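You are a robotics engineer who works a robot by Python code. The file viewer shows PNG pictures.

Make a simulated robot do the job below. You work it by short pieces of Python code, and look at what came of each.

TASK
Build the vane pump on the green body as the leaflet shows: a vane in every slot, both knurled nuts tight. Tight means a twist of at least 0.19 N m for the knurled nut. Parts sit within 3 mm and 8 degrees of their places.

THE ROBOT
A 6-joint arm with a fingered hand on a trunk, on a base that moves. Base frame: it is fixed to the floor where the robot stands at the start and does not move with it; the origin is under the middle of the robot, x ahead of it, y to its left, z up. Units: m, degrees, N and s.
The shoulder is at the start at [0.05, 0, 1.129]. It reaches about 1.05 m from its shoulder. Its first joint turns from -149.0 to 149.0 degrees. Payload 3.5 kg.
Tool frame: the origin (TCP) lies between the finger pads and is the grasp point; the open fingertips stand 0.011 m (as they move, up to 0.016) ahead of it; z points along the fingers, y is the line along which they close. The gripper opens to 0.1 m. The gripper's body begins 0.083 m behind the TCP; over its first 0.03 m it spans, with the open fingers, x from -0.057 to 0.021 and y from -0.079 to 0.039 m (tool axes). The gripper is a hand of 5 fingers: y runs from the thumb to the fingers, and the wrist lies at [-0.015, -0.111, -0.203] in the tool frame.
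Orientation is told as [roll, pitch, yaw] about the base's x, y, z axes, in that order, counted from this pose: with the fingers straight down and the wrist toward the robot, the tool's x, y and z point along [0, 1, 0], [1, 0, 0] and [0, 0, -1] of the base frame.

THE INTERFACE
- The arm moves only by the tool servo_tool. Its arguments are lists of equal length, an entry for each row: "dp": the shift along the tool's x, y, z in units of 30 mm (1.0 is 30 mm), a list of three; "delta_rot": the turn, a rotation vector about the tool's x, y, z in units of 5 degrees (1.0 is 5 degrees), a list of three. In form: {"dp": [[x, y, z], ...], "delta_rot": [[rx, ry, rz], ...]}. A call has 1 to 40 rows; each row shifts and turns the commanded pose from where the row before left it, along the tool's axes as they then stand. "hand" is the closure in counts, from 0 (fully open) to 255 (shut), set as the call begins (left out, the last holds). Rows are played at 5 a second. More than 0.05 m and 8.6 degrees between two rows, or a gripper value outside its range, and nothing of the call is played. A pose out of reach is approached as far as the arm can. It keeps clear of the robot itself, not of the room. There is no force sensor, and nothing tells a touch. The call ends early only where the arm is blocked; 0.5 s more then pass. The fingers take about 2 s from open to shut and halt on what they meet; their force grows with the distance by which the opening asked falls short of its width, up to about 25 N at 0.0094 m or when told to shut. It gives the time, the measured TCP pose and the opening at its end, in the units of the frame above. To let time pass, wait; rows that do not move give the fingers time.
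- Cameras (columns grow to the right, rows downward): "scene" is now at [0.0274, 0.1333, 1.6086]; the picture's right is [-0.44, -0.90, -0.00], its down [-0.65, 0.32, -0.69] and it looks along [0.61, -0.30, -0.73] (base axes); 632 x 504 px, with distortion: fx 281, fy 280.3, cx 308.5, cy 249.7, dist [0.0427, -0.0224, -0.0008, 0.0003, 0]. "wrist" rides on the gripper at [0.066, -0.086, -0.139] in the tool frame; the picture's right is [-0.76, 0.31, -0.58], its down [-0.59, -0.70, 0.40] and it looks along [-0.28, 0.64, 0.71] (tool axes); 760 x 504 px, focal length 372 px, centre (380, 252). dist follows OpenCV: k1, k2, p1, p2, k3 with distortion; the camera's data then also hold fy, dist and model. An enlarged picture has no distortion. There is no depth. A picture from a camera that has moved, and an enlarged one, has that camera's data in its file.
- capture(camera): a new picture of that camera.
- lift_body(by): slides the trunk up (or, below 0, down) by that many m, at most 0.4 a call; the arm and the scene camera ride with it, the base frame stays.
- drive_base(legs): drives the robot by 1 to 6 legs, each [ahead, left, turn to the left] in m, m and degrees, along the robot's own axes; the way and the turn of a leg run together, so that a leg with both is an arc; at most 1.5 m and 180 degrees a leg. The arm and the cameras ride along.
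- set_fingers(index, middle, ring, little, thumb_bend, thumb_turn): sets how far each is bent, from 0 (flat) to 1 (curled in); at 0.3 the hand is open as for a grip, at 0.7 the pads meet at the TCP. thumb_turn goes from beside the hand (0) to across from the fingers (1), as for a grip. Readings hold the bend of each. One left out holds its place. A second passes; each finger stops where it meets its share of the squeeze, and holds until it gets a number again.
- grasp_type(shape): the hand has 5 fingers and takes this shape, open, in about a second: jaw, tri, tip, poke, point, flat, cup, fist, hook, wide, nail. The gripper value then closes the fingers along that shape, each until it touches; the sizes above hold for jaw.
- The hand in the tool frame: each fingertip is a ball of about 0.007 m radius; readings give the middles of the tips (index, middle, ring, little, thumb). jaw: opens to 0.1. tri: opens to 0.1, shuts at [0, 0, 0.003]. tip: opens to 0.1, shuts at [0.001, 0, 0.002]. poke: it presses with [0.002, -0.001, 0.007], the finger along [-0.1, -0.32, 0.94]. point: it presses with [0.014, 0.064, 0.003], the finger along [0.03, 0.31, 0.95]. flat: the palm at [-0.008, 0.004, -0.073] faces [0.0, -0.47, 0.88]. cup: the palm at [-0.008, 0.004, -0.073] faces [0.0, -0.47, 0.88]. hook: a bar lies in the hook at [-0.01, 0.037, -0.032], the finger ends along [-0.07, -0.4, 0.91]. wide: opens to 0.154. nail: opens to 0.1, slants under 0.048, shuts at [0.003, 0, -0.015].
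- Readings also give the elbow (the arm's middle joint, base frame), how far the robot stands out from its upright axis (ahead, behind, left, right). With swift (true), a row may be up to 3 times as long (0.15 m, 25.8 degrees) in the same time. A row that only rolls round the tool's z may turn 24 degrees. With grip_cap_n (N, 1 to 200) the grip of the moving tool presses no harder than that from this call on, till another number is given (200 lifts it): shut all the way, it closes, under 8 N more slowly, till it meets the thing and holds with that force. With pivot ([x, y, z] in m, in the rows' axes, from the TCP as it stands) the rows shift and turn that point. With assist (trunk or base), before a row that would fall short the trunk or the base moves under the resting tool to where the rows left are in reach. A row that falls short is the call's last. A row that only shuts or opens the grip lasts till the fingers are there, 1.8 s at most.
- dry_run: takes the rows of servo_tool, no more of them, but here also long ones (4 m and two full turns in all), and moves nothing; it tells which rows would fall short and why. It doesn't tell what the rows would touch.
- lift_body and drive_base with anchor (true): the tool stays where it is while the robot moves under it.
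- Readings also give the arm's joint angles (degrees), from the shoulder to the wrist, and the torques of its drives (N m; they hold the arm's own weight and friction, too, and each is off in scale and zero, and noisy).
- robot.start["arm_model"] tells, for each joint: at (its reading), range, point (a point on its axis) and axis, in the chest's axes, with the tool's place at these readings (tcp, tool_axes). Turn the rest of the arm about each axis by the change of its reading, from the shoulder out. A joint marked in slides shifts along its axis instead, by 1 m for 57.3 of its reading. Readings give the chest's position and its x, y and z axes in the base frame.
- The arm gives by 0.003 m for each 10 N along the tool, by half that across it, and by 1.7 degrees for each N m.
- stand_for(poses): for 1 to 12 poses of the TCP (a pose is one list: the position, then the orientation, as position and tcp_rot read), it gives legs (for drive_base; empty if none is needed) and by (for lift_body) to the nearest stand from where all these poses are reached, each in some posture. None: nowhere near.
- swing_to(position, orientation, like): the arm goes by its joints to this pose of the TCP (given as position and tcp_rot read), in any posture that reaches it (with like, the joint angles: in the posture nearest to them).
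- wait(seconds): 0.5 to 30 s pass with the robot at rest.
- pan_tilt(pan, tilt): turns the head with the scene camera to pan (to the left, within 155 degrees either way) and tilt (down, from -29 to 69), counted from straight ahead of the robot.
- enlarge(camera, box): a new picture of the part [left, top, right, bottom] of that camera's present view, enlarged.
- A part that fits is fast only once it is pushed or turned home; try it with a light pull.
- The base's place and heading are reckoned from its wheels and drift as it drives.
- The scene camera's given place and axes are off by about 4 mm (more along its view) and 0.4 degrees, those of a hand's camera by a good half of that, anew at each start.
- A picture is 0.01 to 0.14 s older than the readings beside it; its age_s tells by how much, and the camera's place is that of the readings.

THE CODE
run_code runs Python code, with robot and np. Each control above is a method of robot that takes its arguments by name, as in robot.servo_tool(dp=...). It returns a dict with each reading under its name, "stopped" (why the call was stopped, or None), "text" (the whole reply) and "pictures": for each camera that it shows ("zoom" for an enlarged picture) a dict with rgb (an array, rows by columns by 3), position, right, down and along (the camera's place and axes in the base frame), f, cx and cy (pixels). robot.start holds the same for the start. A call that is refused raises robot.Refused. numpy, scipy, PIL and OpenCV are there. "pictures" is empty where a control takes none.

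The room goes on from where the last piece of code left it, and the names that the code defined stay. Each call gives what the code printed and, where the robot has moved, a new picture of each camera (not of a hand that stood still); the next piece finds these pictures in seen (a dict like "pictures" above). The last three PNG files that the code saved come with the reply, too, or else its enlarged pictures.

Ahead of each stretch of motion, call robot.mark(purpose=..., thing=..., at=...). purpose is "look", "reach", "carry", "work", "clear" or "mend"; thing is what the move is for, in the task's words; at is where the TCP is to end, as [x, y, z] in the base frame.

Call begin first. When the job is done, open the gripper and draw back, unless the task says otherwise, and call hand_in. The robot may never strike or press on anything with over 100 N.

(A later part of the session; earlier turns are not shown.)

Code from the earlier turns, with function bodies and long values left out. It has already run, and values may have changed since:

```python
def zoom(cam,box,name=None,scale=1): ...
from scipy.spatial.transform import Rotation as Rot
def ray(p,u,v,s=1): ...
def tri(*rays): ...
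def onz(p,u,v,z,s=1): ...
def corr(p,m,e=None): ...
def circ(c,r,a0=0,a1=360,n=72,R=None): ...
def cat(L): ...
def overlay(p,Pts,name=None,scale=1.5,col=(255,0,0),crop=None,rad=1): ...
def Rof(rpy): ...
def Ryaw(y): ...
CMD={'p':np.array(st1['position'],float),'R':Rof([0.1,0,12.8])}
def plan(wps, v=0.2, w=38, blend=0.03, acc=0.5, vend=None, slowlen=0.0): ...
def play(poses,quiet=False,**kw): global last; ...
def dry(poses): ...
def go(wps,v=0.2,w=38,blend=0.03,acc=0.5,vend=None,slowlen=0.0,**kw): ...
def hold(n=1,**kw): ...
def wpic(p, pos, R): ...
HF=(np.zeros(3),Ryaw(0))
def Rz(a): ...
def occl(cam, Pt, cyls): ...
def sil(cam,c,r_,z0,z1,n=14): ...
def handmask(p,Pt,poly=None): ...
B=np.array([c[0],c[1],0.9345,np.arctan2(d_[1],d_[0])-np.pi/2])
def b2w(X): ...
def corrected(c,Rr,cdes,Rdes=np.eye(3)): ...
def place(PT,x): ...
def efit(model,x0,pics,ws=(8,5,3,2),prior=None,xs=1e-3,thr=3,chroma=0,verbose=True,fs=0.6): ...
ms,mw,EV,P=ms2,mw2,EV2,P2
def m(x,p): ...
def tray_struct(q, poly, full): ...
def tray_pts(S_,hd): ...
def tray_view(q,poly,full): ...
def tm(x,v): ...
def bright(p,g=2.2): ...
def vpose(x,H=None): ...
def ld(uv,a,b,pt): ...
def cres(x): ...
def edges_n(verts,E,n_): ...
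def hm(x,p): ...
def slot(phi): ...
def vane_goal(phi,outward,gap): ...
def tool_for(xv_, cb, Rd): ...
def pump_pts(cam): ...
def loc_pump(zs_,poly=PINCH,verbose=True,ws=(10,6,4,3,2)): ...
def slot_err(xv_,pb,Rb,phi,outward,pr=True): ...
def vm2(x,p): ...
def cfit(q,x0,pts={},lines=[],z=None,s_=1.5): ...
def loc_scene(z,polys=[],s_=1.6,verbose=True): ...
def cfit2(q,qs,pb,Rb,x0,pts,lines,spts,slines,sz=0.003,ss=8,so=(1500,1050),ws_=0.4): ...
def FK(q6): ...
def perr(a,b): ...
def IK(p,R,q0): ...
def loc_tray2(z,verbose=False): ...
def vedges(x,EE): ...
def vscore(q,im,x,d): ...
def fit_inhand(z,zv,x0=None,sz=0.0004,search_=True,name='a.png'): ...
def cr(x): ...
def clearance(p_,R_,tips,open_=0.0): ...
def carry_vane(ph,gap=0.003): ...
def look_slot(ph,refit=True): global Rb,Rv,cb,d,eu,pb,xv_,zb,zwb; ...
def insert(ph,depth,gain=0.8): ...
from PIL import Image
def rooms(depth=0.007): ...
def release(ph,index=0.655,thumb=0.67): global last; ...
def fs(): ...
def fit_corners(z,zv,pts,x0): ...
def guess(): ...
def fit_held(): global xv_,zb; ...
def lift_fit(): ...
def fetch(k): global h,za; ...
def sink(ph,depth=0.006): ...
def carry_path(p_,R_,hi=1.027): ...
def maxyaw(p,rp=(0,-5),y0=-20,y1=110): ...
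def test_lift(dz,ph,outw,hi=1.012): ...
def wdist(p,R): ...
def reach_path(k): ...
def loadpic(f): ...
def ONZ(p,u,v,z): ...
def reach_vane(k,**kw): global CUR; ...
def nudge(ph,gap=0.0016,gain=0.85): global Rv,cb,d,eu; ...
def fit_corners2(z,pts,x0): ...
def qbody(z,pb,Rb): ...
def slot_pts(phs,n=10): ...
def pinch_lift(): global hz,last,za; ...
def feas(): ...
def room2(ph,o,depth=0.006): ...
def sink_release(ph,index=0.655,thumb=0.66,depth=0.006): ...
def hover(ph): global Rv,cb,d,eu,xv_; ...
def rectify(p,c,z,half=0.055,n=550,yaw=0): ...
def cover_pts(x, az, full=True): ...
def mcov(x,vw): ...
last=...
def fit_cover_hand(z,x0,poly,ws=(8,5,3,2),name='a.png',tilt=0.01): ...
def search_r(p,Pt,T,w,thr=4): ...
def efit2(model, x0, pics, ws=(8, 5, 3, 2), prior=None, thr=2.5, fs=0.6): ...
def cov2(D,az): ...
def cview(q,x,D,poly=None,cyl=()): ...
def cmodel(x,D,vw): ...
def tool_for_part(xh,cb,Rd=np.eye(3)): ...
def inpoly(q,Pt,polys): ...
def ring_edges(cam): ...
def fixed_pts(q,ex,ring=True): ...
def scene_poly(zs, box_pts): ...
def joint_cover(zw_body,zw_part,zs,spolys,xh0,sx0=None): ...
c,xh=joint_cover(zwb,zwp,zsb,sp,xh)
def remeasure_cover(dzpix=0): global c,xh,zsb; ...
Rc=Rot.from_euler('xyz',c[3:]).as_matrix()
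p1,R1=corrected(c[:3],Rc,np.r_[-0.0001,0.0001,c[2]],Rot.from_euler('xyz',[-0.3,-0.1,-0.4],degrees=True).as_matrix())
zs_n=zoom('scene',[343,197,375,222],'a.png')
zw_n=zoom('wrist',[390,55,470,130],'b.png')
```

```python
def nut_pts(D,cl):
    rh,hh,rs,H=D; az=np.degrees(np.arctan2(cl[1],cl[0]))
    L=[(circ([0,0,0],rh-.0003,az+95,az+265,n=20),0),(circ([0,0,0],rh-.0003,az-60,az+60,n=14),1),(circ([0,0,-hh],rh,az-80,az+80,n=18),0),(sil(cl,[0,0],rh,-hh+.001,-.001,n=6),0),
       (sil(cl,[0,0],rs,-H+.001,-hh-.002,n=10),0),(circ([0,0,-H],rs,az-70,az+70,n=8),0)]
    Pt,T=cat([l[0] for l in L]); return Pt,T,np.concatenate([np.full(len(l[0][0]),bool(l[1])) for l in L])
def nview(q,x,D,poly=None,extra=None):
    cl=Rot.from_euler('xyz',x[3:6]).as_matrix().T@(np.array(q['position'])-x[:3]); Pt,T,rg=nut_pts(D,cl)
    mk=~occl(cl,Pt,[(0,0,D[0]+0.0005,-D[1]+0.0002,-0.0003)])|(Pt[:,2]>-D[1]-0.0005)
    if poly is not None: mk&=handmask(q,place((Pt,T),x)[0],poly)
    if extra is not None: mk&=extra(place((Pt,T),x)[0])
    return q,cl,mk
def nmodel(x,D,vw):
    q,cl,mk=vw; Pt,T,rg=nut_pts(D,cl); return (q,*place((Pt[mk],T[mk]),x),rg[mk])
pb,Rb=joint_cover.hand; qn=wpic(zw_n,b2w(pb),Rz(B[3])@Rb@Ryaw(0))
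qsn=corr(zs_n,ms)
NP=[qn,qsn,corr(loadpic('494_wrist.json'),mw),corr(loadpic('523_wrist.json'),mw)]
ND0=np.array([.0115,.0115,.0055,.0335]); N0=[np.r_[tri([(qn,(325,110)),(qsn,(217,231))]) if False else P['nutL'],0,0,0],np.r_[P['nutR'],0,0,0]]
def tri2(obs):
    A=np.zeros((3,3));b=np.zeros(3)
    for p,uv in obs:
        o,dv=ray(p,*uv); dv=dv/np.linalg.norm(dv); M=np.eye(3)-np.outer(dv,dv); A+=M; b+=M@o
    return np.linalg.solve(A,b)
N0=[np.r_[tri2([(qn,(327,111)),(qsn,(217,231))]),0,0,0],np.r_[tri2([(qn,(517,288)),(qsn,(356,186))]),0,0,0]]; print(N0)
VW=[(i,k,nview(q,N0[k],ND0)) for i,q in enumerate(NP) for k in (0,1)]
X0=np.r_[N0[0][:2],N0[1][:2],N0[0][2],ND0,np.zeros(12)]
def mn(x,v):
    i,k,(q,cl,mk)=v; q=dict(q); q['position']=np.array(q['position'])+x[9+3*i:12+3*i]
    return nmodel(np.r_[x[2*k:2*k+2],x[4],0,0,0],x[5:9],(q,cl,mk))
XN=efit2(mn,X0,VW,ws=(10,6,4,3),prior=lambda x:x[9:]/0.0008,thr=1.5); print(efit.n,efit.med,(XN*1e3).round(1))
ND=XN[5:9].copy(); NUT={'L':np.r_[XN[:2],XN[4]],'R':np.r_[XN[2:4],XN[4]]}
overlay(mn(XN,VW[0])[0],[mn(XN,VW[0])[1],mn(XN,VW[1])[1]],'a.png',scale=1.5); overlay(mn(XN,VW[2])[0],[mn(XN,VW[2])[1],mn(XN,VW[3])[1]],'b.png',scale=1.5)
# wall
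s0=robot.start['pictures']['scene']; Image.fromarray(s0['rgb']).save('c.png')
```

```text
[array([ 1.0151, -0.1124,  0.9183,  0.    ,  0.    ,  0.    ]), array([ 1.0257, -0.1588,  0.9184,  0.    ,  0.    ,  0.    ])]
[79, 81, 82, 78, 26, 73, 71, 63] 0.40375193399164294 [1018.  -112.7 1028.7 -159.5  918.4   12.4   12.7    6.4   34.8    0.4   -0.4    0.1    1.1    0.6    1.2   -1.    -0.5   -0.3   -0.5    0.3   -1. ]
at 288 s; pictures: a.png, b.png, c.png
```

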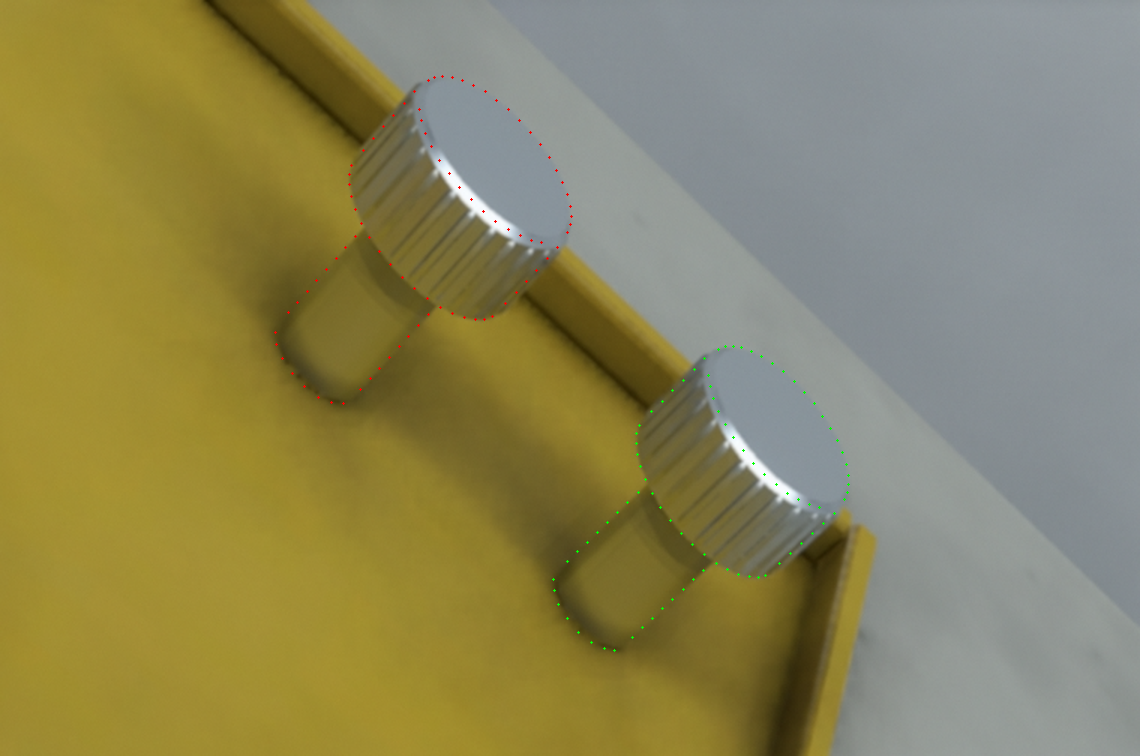

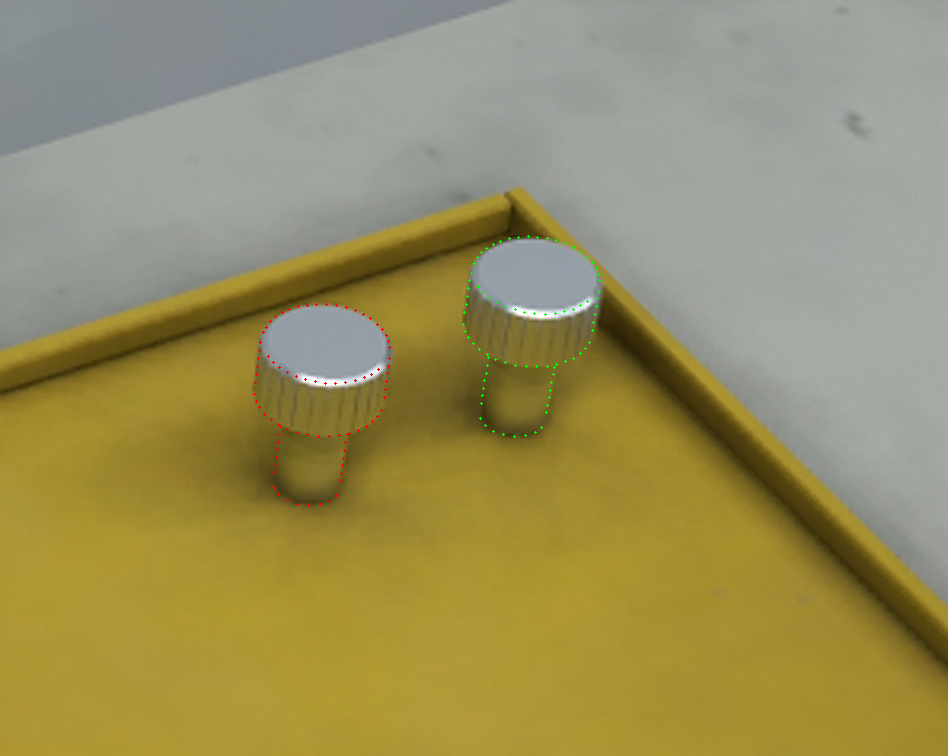

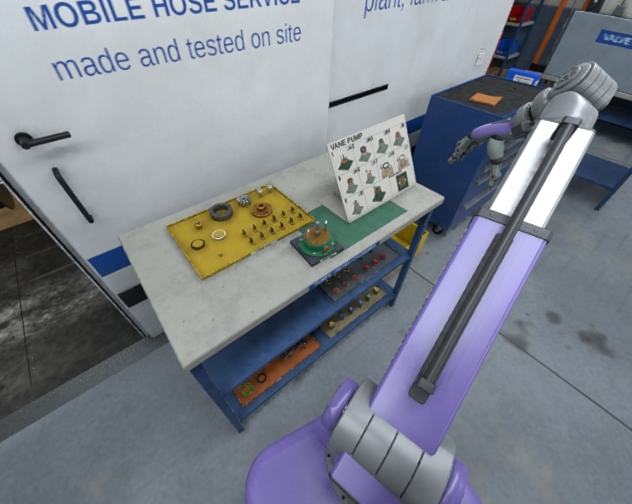

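```python
s1=seen['scene']
for a,b in (((331,104),(428,128)),((388,87),(491,112)),((54,168),(188,170)),((92,222),(206,218))): print(tri2([(s0,a),(s1,b)]).round(3))
print('table rear edge',[onz(qsn,u,v,0.879).round(3) for u,v in ((0,104),(340,0))])
p0=CMD['p'].copy()
for k in 'LR':
    for yaw in (-20,):
        for pit in (0,-3,-6):
            R_=Rof([0,pit,yaw]); g=NUT[k]+[0,0,-0.003]
            ps=plan([(p0+[0,0,0.04],CMD['R']),(g+[0,0,0.04],R_),(g,R_)]); t_=dry(ps).split('\n')[0]
            print(k,yaw,pit,round(wdist(g,R_),3),round(wdist(g+[0,0,.04],R_),3),t_[:200])
print(robot.start['arm_model'])
```

```text
[ 1.497 -0.734  0.999]
[ 1.618 -1.227  0.987]
[1.186 0.521 1.091]
[1.122 0.504 0.894]
table rear edge [array([ 1.137, -0.088,  0.879]), array([ 1.164, -0.211,  0.879])]
L -20 0 0.798 0.794 every row is in reach
L -20 -3 0.788 0.784 every row is in reach
L -20 -6 0.779 0.774 every row is in reach
R -20 0 0.824 0.82 would fall short: row 12 (row 12: joint 3 at its end (1 is at the shoulder); short by 0.01 m and 0.0 degrees; the last pose is in reach with the trunk moved by -0.1 m; with assist the robot looks for 
R -20 -3 0.814 0.81 every row is in reach
R -20 -6 0.805 0.801 every row is in reach
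{'at': [63.57, 119.67, 0.0, 8.96, 33.11, -99.35, -52.05], 'range': [[-147.0, 147.0], [38.0, 138.0], [0.0, 0.0], [0.0, 19.0], [-164.0, 164.0], [-115.0, 115.0], [-172.0, 172.0]], 'point': [[0.0499, 0.0005, -0.1297], [0.0499, 0.0006, 0.0003], [0.1891, -0.2795, 0.1787], [0.2573, -0.4166, 0.266], [0.2573, -0.4166, 0.266], [0.296, -0.4944, 0.3156], [0.3351, -0.4944, 0.2636]], 'axis': [[0.0001, -0.0005, -1.0], [-0.8955, -0.445, 0.0002], [0.0, 0.0, 0.0], [0.3867, -0.7779, 0.4954], [0.3867, -0.7779, 0.4954], [-0.6297, -0.6152, -0.4744], [0.602, -0.0004, -0.7985]], 'slides': [False, False, False, True, False, False, False], 'tcp': [0.4072, -0.4795, 0.1126], 'tool_axes': [[0.0, 1.0, -0.0005], [1.0, 0.0, 0.0002], [0.0002, -0.0005, -1.0]]}
at 288 s; pictures: scene, wrist
```

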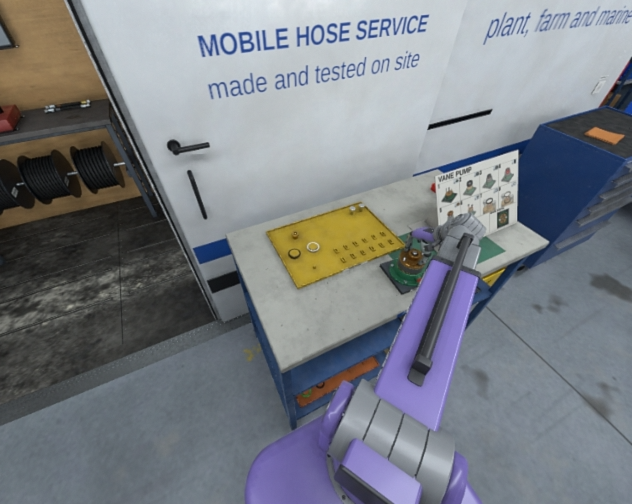

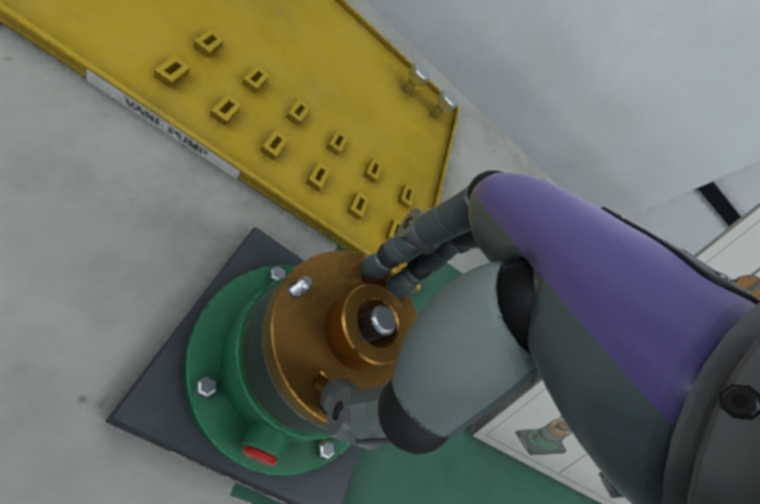

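```python
import re
def yawrange(p,pit=0,start=9):
    out=[]
    for sgn in (1,-1):
        ys=np.arange(start,start+sgn*215,sgn*6.)[1:]
        ps=[(CMD['p']+[0,0,0.03],CMD['R']),(p,Rof([0,pit,start]))]+[(p,Rof([0,pit,y])) for y in ys]
        t_=dry(ps).split('\n')[0]
        if t_.startswith('every'): out.append('all'); continue
        rows=[int(v) for v in re.findall(r'\d+',t_.split('(')[0])]
        out.append(([int(ys[k-3]) if k>=3 else 'pre' for k in rows][:14],t_[t_.index('('):][:70]))
    return out
back=0.04*np.array([np.cos(np.radians(12.8)),np.sin(np.radians(12.8)),0])
for nm,s in (('L',1),('R',-1)):
    for z_ in (0.070,0.082):
        for sh in (0,1):
            print(nm,z_,'back' if sh else 'here',yawrange(b2w(np.array([0,s*.0375,z_]))+sh*back))
```

```text
L 0.07 here [([99, 105, 111, 117, 123, 129, 135, 141, 147, 153, 159, 165, 171, 177], '(row 17: joint 5 at its end (1 is at the shoulder); short by 0.001 m a'), ([-27, -33, -45, -177, -183, -189, -195, -201], '(row 8: joint 3 at its end (1 is at the shoulder); short by 0.002 m an')]
L 0.07 back [([105, 111, 117, 123, 129, 135, 141, 147, 153, 159, 165, 171, 177, 183], '(row 18: joint 5 at its end (1 is at the shoulder); short by 0.001 m a'), ([-165, -171, -177, -183, -189, -195, -201], '(row 31: joint 5 at its end (1 is at the shoulder); short by 0.001 m a')]
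L 0.082 here [([99, 105, 111, 117, 123, 129, 135, 141, 147, 153, 159, 165, 171, 177], '(row 17: joint 5 at its end (1 is at the shoulder); short by 0.002 m a'), ([-27, -33, -45, -177, -183, -189, -195, -201], '(row 8: joint 3 at its end (1 is at the shoulder); short by 0.002 m an')]
L 0.082 back [([105, 111, 117, 123, 129, 135, 141, 147, 153, 159, 165, 171, 177, 183], '(row 18: joint 5 at its end (1 is at the shoulder); short by 0.002 m a'), ([-165, -171, -177, -183, -189, -195, -201], '(row 31: joint 5 at its end (1 is at the shoulder); short by 0.003 m a')]
R 0.07 here [([99, 105, 111, 117, 123, 129, 135, 141, 147, 153, 159, 165, 171, 183], '(row 17: joint 5 at its end (1 is at the shoulder); short by 0.001 m a'), ([-171, -177, -183, -189, -195, -201], '(row 32: joint 5 at its end (1 is at the shoulder); short by 0.002 m a')]
R 0.07 back [([99, 105, 111, 117, 123, 129, 135, 141, 147, 153, 159, 165, 171, 177], '(row 17: joint 5 at its end (1 is at the shoulder); short by 0.001 m a'), ([-171, -177, -183, -189, -195, -201], '(row 32: joint 5 at its end (1 is at the shoulder); short by 0.001 m a')]
R 0.082 here [([93, 99, 105, 111, 117, 123, 129, 135, 141, 147, 153, 159, 165, 171], '(row 16: joint 5 at its end (1 is at the shoulder); short by 0.002 m a'), ([-171, -177, -183, -189, -195, -201], '(row 32: joint 5 at its end (1 is at the shoulder); short by 0.001 m a')]
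R 0.082 back [([99, 105, 111, 117, 123, 129, 135, 141, 147, 153, 159, 165, 171, 177], '(row 17: joint 5 at its end (1 is at the shoulder); short by 0.002 m a'), ([-171, -177, -183, -189, -195, -201], '(row 32: joint 5 at its end (1 is at the shoulder); short by 0.002 m a')]
at 288 s; pictures: scene, wrist
```

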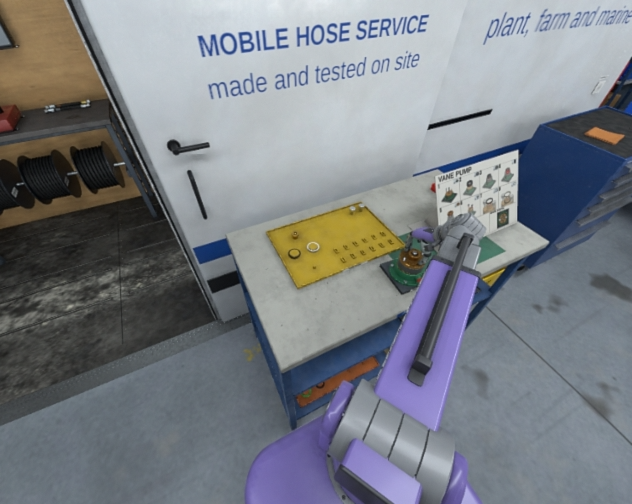

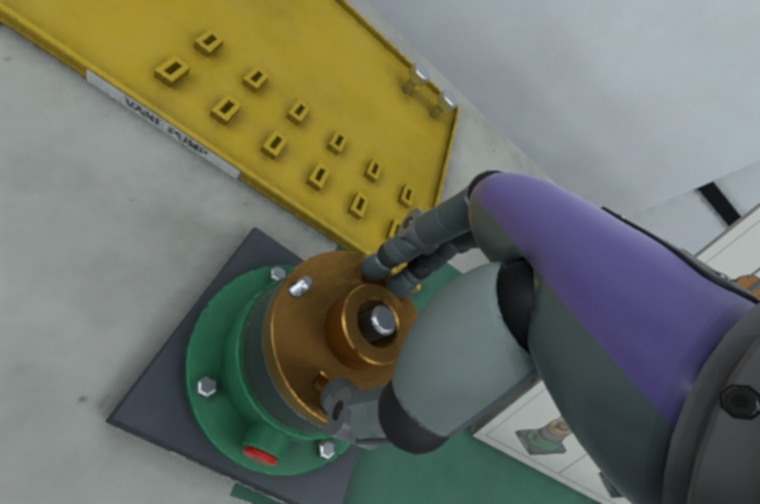

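```python
print('leaflet top-left',tri2([(s0,(327,143)),(s1,(435,171))]).round(3))
OFF=np.array([-0.0008,0.0,0.0014])
Rg=Rof([0,-4.5,-20]); Qg=Rg@Ryaw(0).T
want=np.array([0.0008,0,0.0022])   # nut top in the hand frame
g=NUT['R']-Qg@want-OFF; hp=g+[0,0,0.022]; p0=CMD['p'].copy(); print(round(wdist(g,Rg),3))
ps=plan([(np.r_[p0[:2],1.022],CMD['R']),(np.r_[(p0+(hp-p0)*0.25)[:2],1.02],2),(hp+[0,0,0.025],Rg),(hp,Rg)],v=0.22,w=40,acc=0.4,blend=[0.01,0.05,0.03])
t_=dry(ps+[(g,Rg)]); print(t_[:100])
if t_.startswith('every'):
    robot.mark(purpose='reach',thing='knurled nut',at=list(g)); play(ps,hand=138); print(last['fingertips'])
    z=zoom('wrist',[290,270,420,390],'a.png')
```

```text
leaflet top-left [ 0.905 -0.38   1.118]
0.81
every row is in reach
fingertips at the last pose, as now bent (base frame): [[1.063, -0.164, 0.915]
t=291.2 rows=13 pos=[1.0279, -0.1594, 0.9383] rot=[0.0, -4.4, -19.9] err_mm=[-1.1 -0.1  1.6] err_deg=[0.03 0.09 0.1 ] w=0.0471 stop=None
   q=[34.6, 84.4, 0.0, 18.7, 1.8, -42.9, -2.8] tq=[0.39, 30.77, 0.17, -2.97, 0.1, 1.24, -0.03] chestz=1.2098
[[0.0094, 0.0301, 0.0044], [-0.0087, 0.0298, 0.004], [-0.0229, -0.0172, -0.0405], [-0.0328, -0.0163, -0.0491], [0.0008, -0.0304, 0.0031]]
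at 291 s; pictures: scene, wrist, a.png
```

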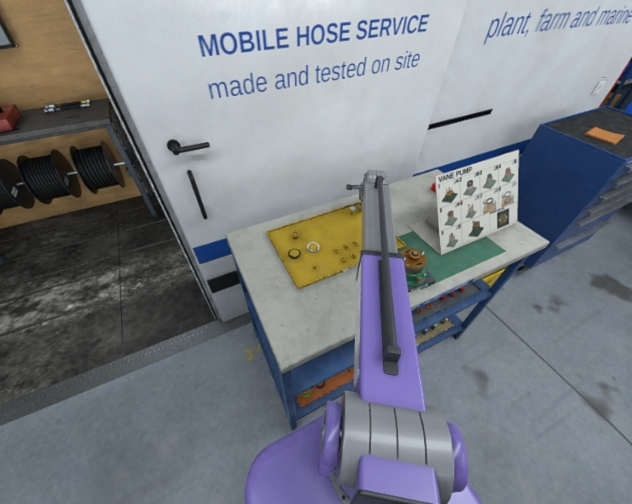

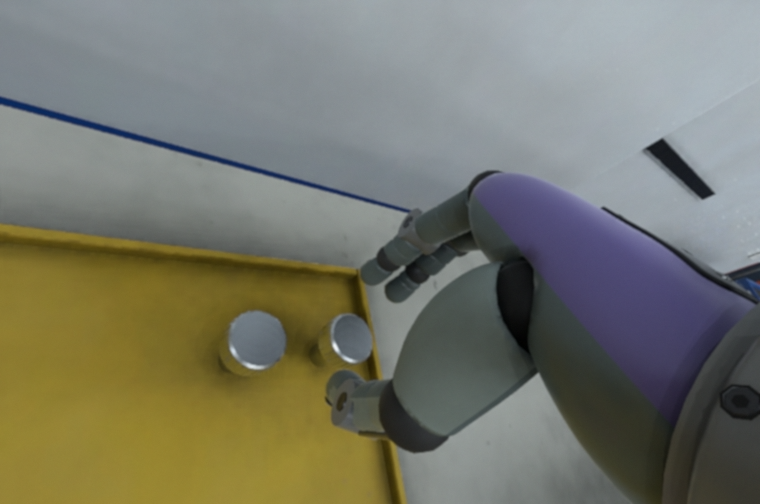

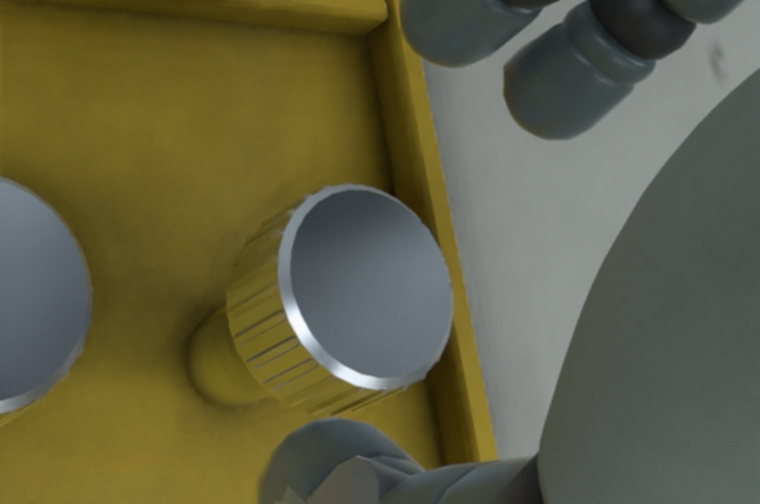

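```python
POLYN=np.array([[470,165],[400,210],[355,262],[360,288],[395,308],[412,308],[392,348],[388,374],[350,364],[322,376],[318,440],[400,504],[760,504],[760,290]],np.float32)
def fit_nut_hand(z,x0,poly,sg=(.002,.002,.001,.004,.004),ws=(12,8,5,3),name='a.png',extra=None):
    q=wpic(z,*HF); x=np.array(x0,float)
    for it in range(2):
        vw=nview(q,x,ND,poly,extra)
        x=efit2(lambda x,v:nmodel(x,ND,v),x,[vw],ws=ws if it==0 else ws[-2:],prior=lambda x:(x-x0)/np.r_[sg,1e-4],thr=1.2)
    print('nut in hand',(x[:3]*1e3).round(2),np.degrees(x[3:5]).round(2),'n',efit.n,'med %.2f'%efit.med,'sd',(efit.sd[:3]*1e3).round(2),np.degrees(efit.sd[3:5]).round(2))
    if name: _,Pt,T,rg=nmodel(x,ND,vw); overlay(bright(q),[Pt[~rg],Pt[rg]],name,scale=1.5)
    return x
def world_in_hand(pw,off=None):
    Q=CMD['R']@Ryaw(0).T; e=Rot.from_matrix(Q.T).as_euler('xyz'); Rr=Q.T@Rz(np.radians(CMD['yaw'])); e=Rot.from_matrix(Rr).as_euler('xyz')
    return np.r_[Q.T@(pw-CMD['p']-(OFF if off is None else off)),e[0],e[1],0]
x0=world_in_hand(NUT['R']); print(x0)
xn=fit_nut_hand(z,x0,POLYN)
```

```text
[-0.0009  0.     -0.0197 -0.      0.0785  0.    ]
nut in hand [ -1.57  -0.11 -18.65] [0.08 4.74] n [60] med 0.40 sd [0.14 0.11 0.27] [0.15 0.14]
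at 291 s; pictures: a.png
```

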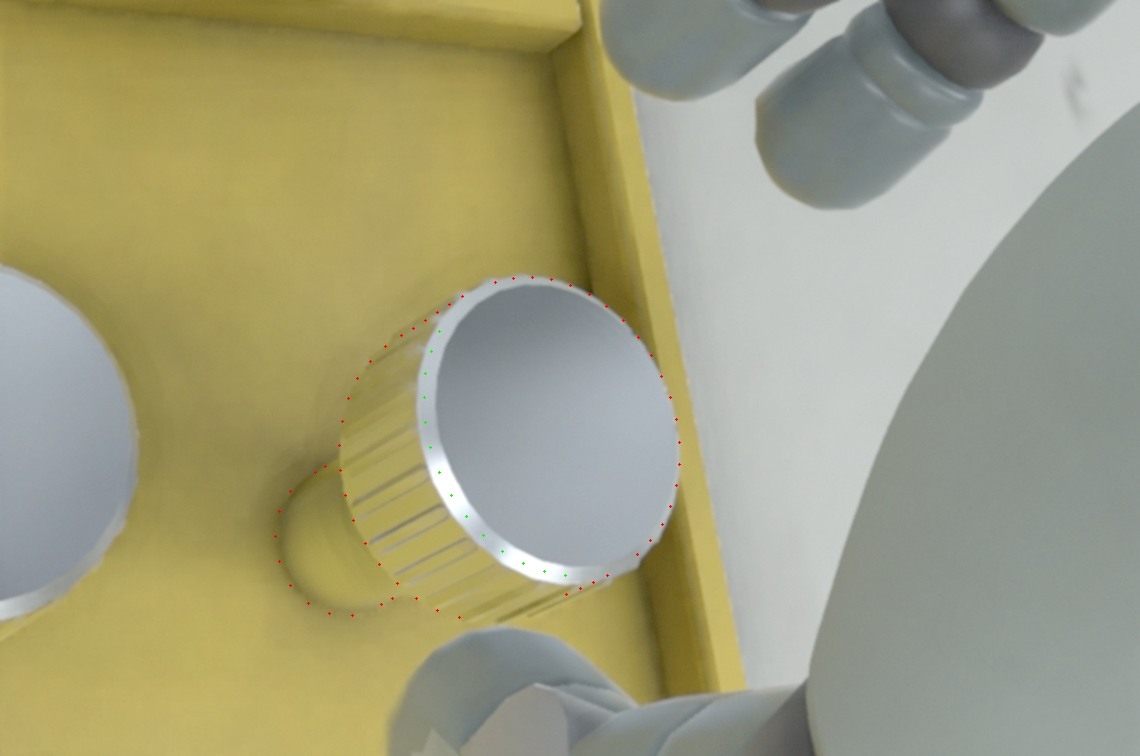

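```python
Q=CMD['R']@Ryaw(0).T; want=np.array([0.0009,0,0.0024])
g=CMD['p']+Q@((xn[:3]*0.7+x0[:3]*0.3)-want)
go([(g,CMD['R'])],v=0.04,acc=0.1,hand=165,grip_cap_n=16); print(last['fingertips'])
ZN=[315,270,435,390]
POLYN2=np.array([[470,165],[400,210],[352,268],[356,296],[392,312],[412,312],[392,348],[388,366],[352,352],[326,364],[320,440],[400,504],[760,504],[760,290]],np.float32)
z=zoom('wrist',ZN); xn=fit_nut_hand(z,np.r_[want,xn[3:]],POLYN2)
```

```text
t=292.5 rows=5 pos=[1.0278, -0.1592, 0.9167] rot=[0.0, -4.4, -19.9] err_mm=[-0.6 -0.   1.5] err_deg=[0.03 0.09 0.1 ] w=0.0362 stop=None
   q=[34.6, 83.0, 0.0, 18.8, 1.9, -41.5, -2.9] tq=[0.22, 31.1, 0.19, -3.86, 0.09, 1.19, 0.0] chestz=1.2098
[[0.0089, 0.024, 0.0031], [-0.0094, 0.024, 0.0036], [-0.0245, -0.0167, -0.0416], [-0.0328, -0.0163, -0.0491], [0.0004, -0.0262, 0.003]]
nut in hand [ 0.27 -0.29  0.89] [0.15 4.89] n [47] med 0.54 sd [0.18 0.13 0.29] [0.15 0.17]
at 292 s; pictures: scene, wrist, a.png
```

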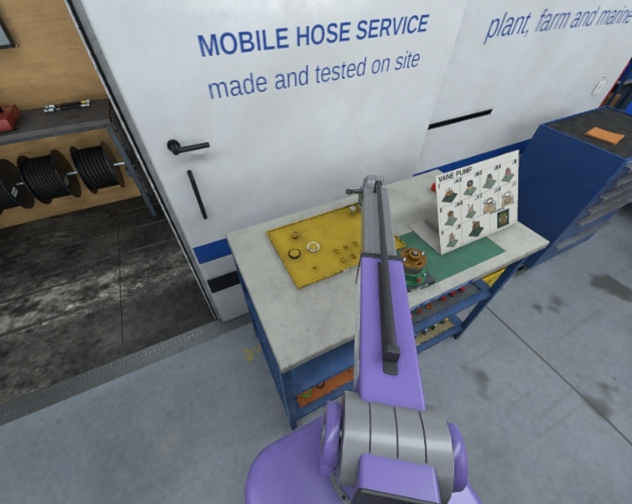

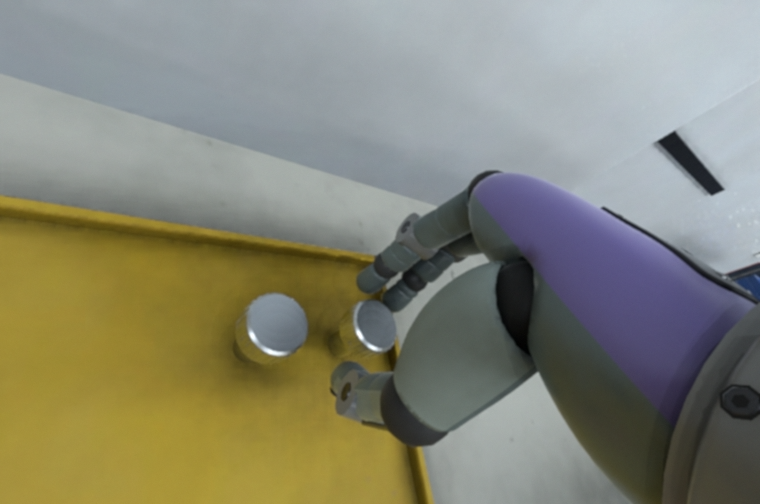

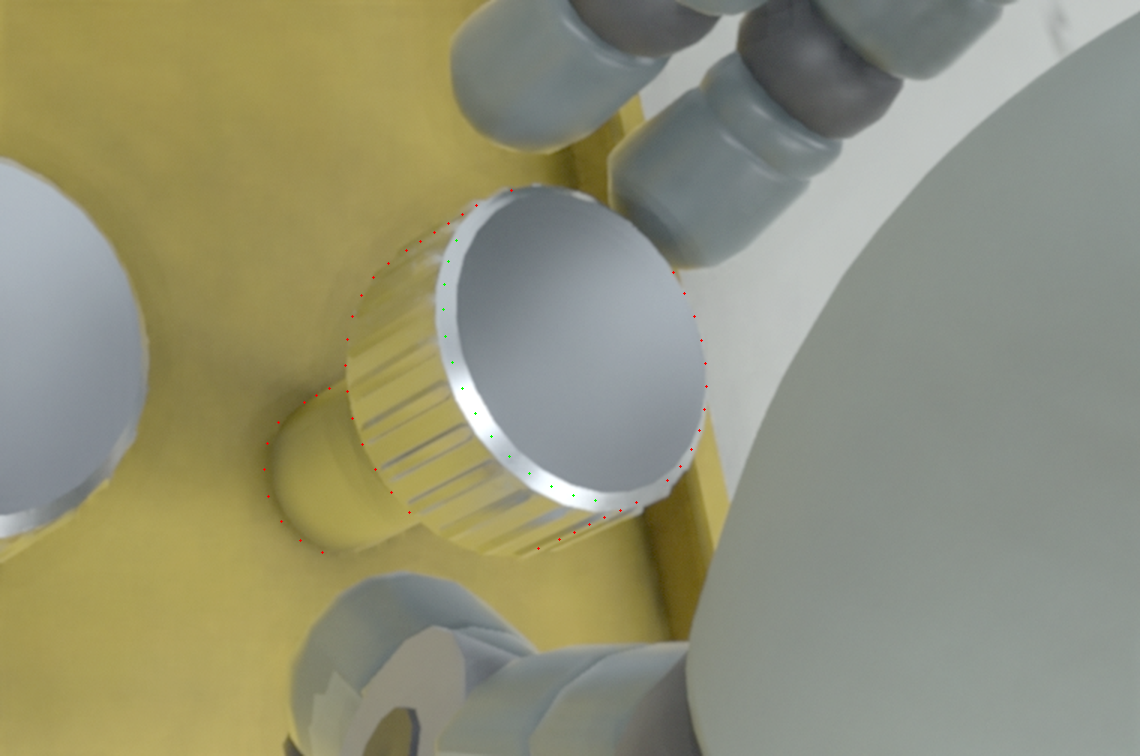

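```python
play([(CMD['p']-[0,0,0.0015],CMD['R'])]*7,hand=255,grip_cap_n=16); print(last['fingertips'])
POLYN3=np.array([[470,165],[400,210],[350,275],[354,302],[372,305],[392,316],[412,316],[392,348],[380,358],[356,340],[330,352],[322,440],[400,504],[760,504],[760,290]],np.float32)
z=zoom('wrist',ZN); xn=fit_nut_hand(z,np.r_[want,xn[3:]],POLYN3,sg=(.002,.002,.001,.03,.03),name='b.png')
if 0.012<last['grip_width']<0.024:
    robot.mark(purpose='carry',thing='knurled nut',at=list(CMD['p']+[0,0,0.02]))
    go([(CMD['p']+[-0.003,0.001,0.02],CMD['R'])],v=0.05,acc=0.12); print(last['fingertips'])
    z=zoom('wrist',ZN); xn=fit_nut_hand(z,xn,POLYN3,sg=(.002,.002,.0007,.05,.05))
```

```text
t=294.3 rows=7 pos=[1.0283, -0.1602, 0.9153] rot=[-0.1, -4.4, -19.9] err_mm=[-0.1 -1.   1.6] err_deg=[-0.06  0.13  0.09] w=0.0176 stop=None
   q=[34.6, 82.9, 0.0, 18.8, 1.9, -41.4, -2.9] tq=[0.5, 31.36, 0.26, -3.68, 0.11, 1.04, -0.01] chestz=1.2098
[[0.0084, 0.0142, 0.0029], [-0.0089, 0.0128, 0.0046], [-0.0227, -0.0192, -0.0481], [-0.0311, -0.0182, -0.057], [0.0009, -0.0173, 0.0021]]
nut in hand [-0.34 -0.29  1.87] [-0.49  3.5 ] n [37] med 0.43 sd [0.2  0.18 0.32] [0.21 0.26]
t=296.3 rows=4 pos=[1.0246, -0.1577, 0.9348] rot=[0.0, -4.4, -19.9] err_mm=[-0.8  0.5  1.1] err_deg=[0.03 0.09 0.1 ] w=0.0153 stop=None
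   q=[34.7, 84.3, 0.0, 18.4, 1.9, -42.7, -2.9] tq=[0.1, 31.84, 0.29, -3.3, 0.07, 1.23, -0.02] chestz=1.2098
[[0.009, 0.0121, 0.0028], [-0.0081, 0.0134, 0.0037], [-0.0228, -0.0182, -0.0553], [-0.0323, -0.0163, -0.0627], [0.0006, -0.0192, 0.0031]]
nut in hand [-1.33 -0.29  1.83] [-0.8   1.67] n [35] med 0.37 sd [0.2  0.17 0.32] [0.19 0.25]
at 296 s; pictures: scene, wrist, b.png, a.png
```

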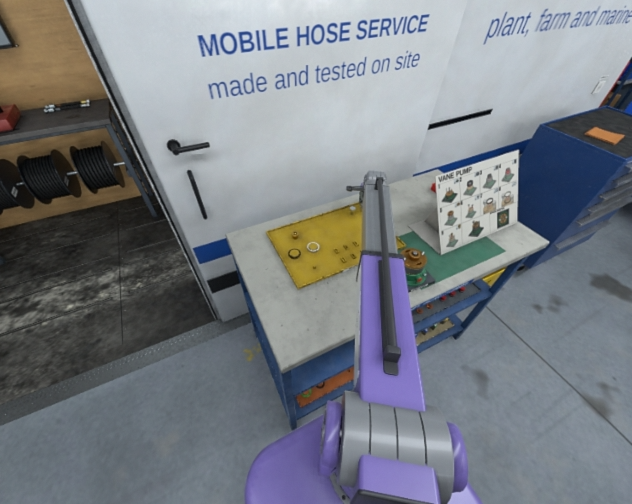

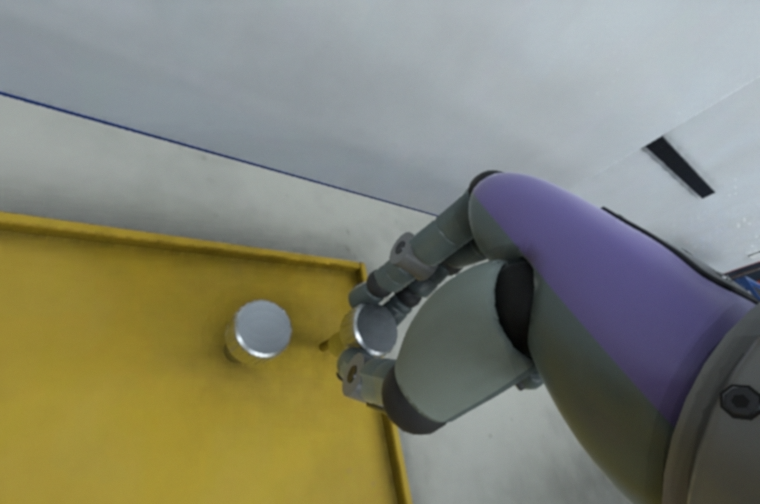

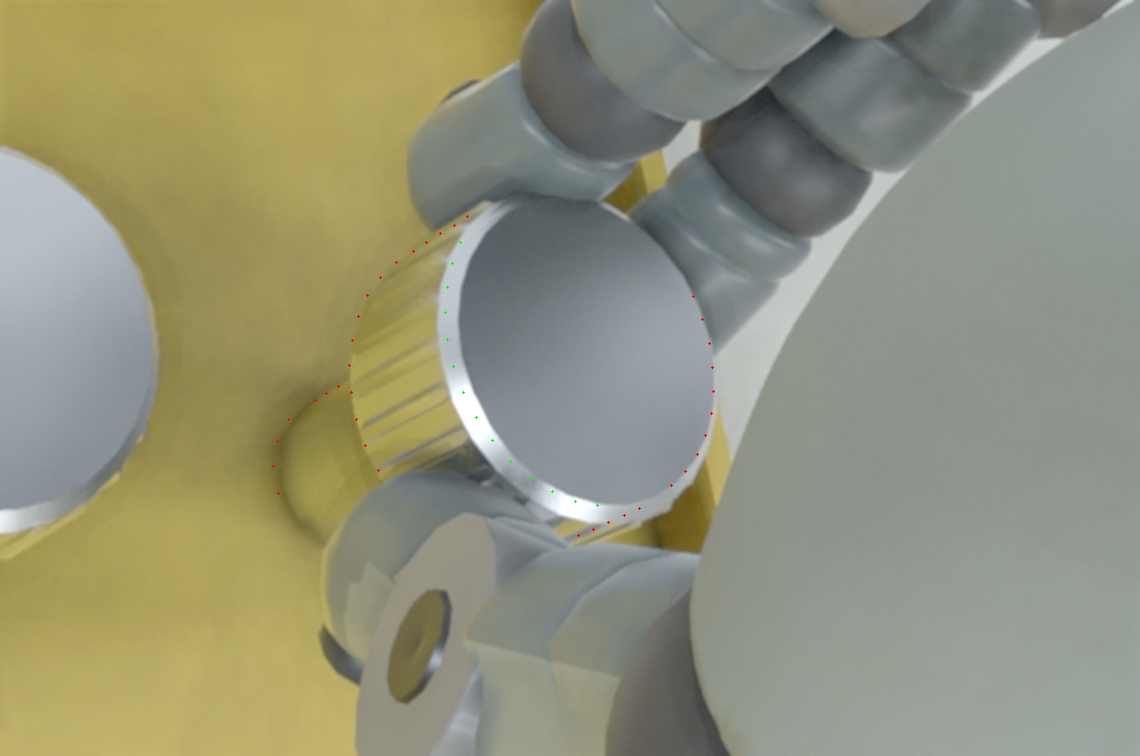

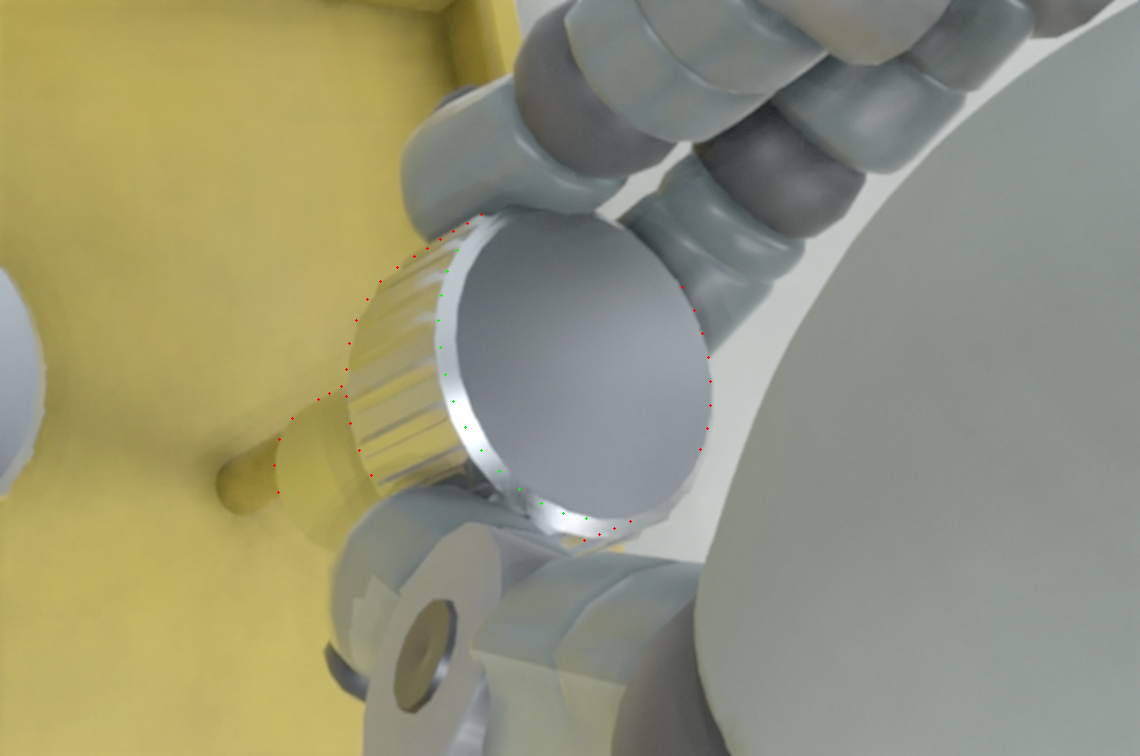

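```python
NH=ND[3]+0.0003; ZST=0.050
def nut_goal(xn,s,gap,yaw):
    Rh=Rot.from_euler('xyz',xn[3:6]).as_matrix(); Q=Rz(np.radians(yaw))@Rh.T
    return b2w(np.array([0,s*.0375,ZST+gap+NH]))-Q@xn[:3],Q@Ryaw(0)
p_,R_=nut_goal(xn,-1,0.0035,76); p_=p_-np.array([-0.0005,0.0006,0.0012]); p0=CMD['p'].copy()
ps=plan([(p0+[0,0,0.03],CMD['R']),(np.array([0.86,-0.19,1.03]),10),(np.r_[p_[0]+0.05,p_[1]-0.003,1.035],62),(np.r_[p_[:2],1.033],R_),(p_,R_)],v=0.2,w=42,acc=0.35,blend=[0.012,0.06,0.03,0.008],vend=0.015,slowlen=0.004)
t_=dry(ps+[(p_-[0,0,0.016],R_)]); print(t_[:250])
if t_.startswith('every'):
    robot.mark(purpose='carry',thing='knurled nut onto the right stud',at=list(p_-[0,0,0.005])); play(ps); print(last['fingertips'])
    zwp=zoom('wrist',ZN,'a.png'); zsb=zoom('scene',[372,215,452,300],'b.png')
```

```text
would fall short: row 11, 12, 13, 14, 15 (row 11: the arm would meet the robot's body; short by 0.007 m and 2.0 degrees; another posture of the arm reaches the last pose; with assist the robot looks for a place from which the rows are in reach)
finge
at 296 s; pictures: scene, wrist
```

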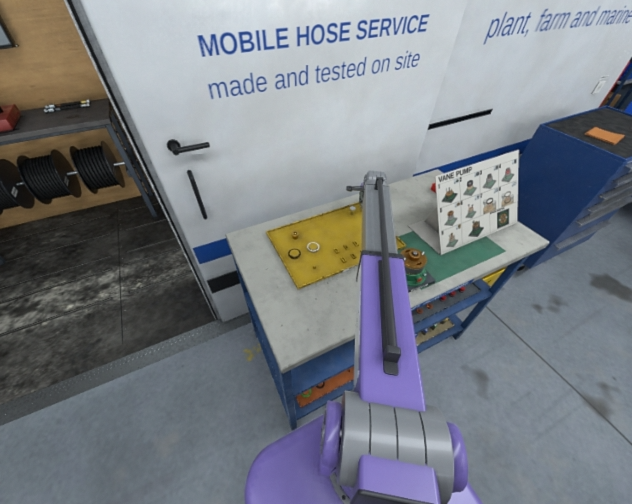

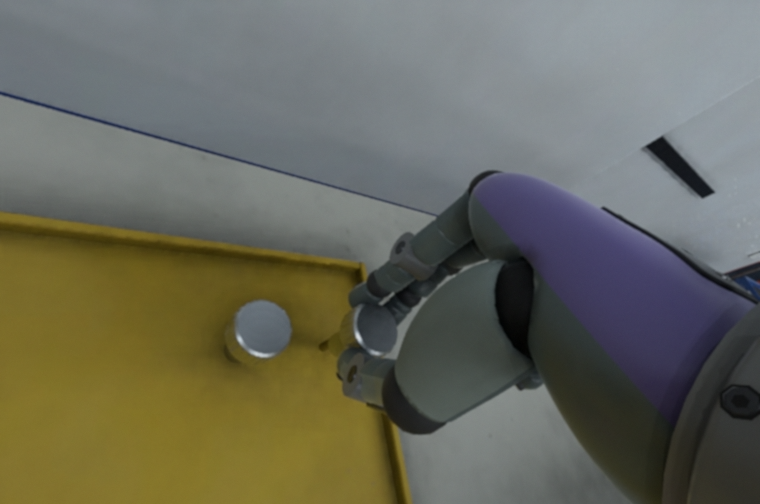

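```python
p_,R_=nut_goal(xn,-1,0.0035,38); p_=p_-np.array([-0.0004,0.0006,0.0012]); p0=CMD['p'].copy()
ps=plan([(p0+[0,0,0.03],CMD['R']),(np.array([0.86,-0.19,1.03]),0),(np.r_[p_[0]+0.05,p_[1]-0.003,1.033],30),(np.r_[p_[:2],1.032],R_),(p_,R_)],v=0.2,w=42,acc=0.35,blend=[0.012,0.06,0.03,0.008],vend=0.015,slowlen=0.004)
t_=dry(ps+[(p_-[0,0,0.016],R_)]); print(t_[:250])
if t_.startswith('every'):
    robot.mark(purpose='carry',thing='knurled nut onto the right stud',at=list(p_-[0,0,0.005])); play(ps); print(last['fingertips'])
    zwp=zoom('wrist',ZN,'a.png'); zsb=zoom('scene',[372,215,452,300],'b.png')
```

```text
every row is in reach
fingertips at the last pose, as now bent (base frame): [[0.664, -0.219, 1.002], [0.675, -0.231, 1.001], [0.658, -0.264, 1.059], [0.665, -0.27, 1.066], [0.645, -0.245, 1.001]]
t=300.4 rows=15 pos=[0.6587, -0.2321, 1.0201] rot=[0.9, -1.8, 37.9] err_mm=[-1.8  0.   0.7] err_deg=[ 0.16 -0.04 -0.07] w=0.0185 stop=None
   q=[62.0, 90.9, 0.0, 9.3, 38.7, -89.6, -86.7] tq=[0.17, 23.55, 0.91, 0.02, 1.02, 0.14, -0.04] chestz=1.2097
[[0.0091, 0.0132, 0.0027], [-0.0101, 0.0135, 0.003], [-0.0228, -0.0182, -0.0553], [-0.0323, -0.0163, -0.0627], [0.0005, -0.0179, 0.0031]]
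at 300 s; pictures: scene, wrist, a.png, b.png
```

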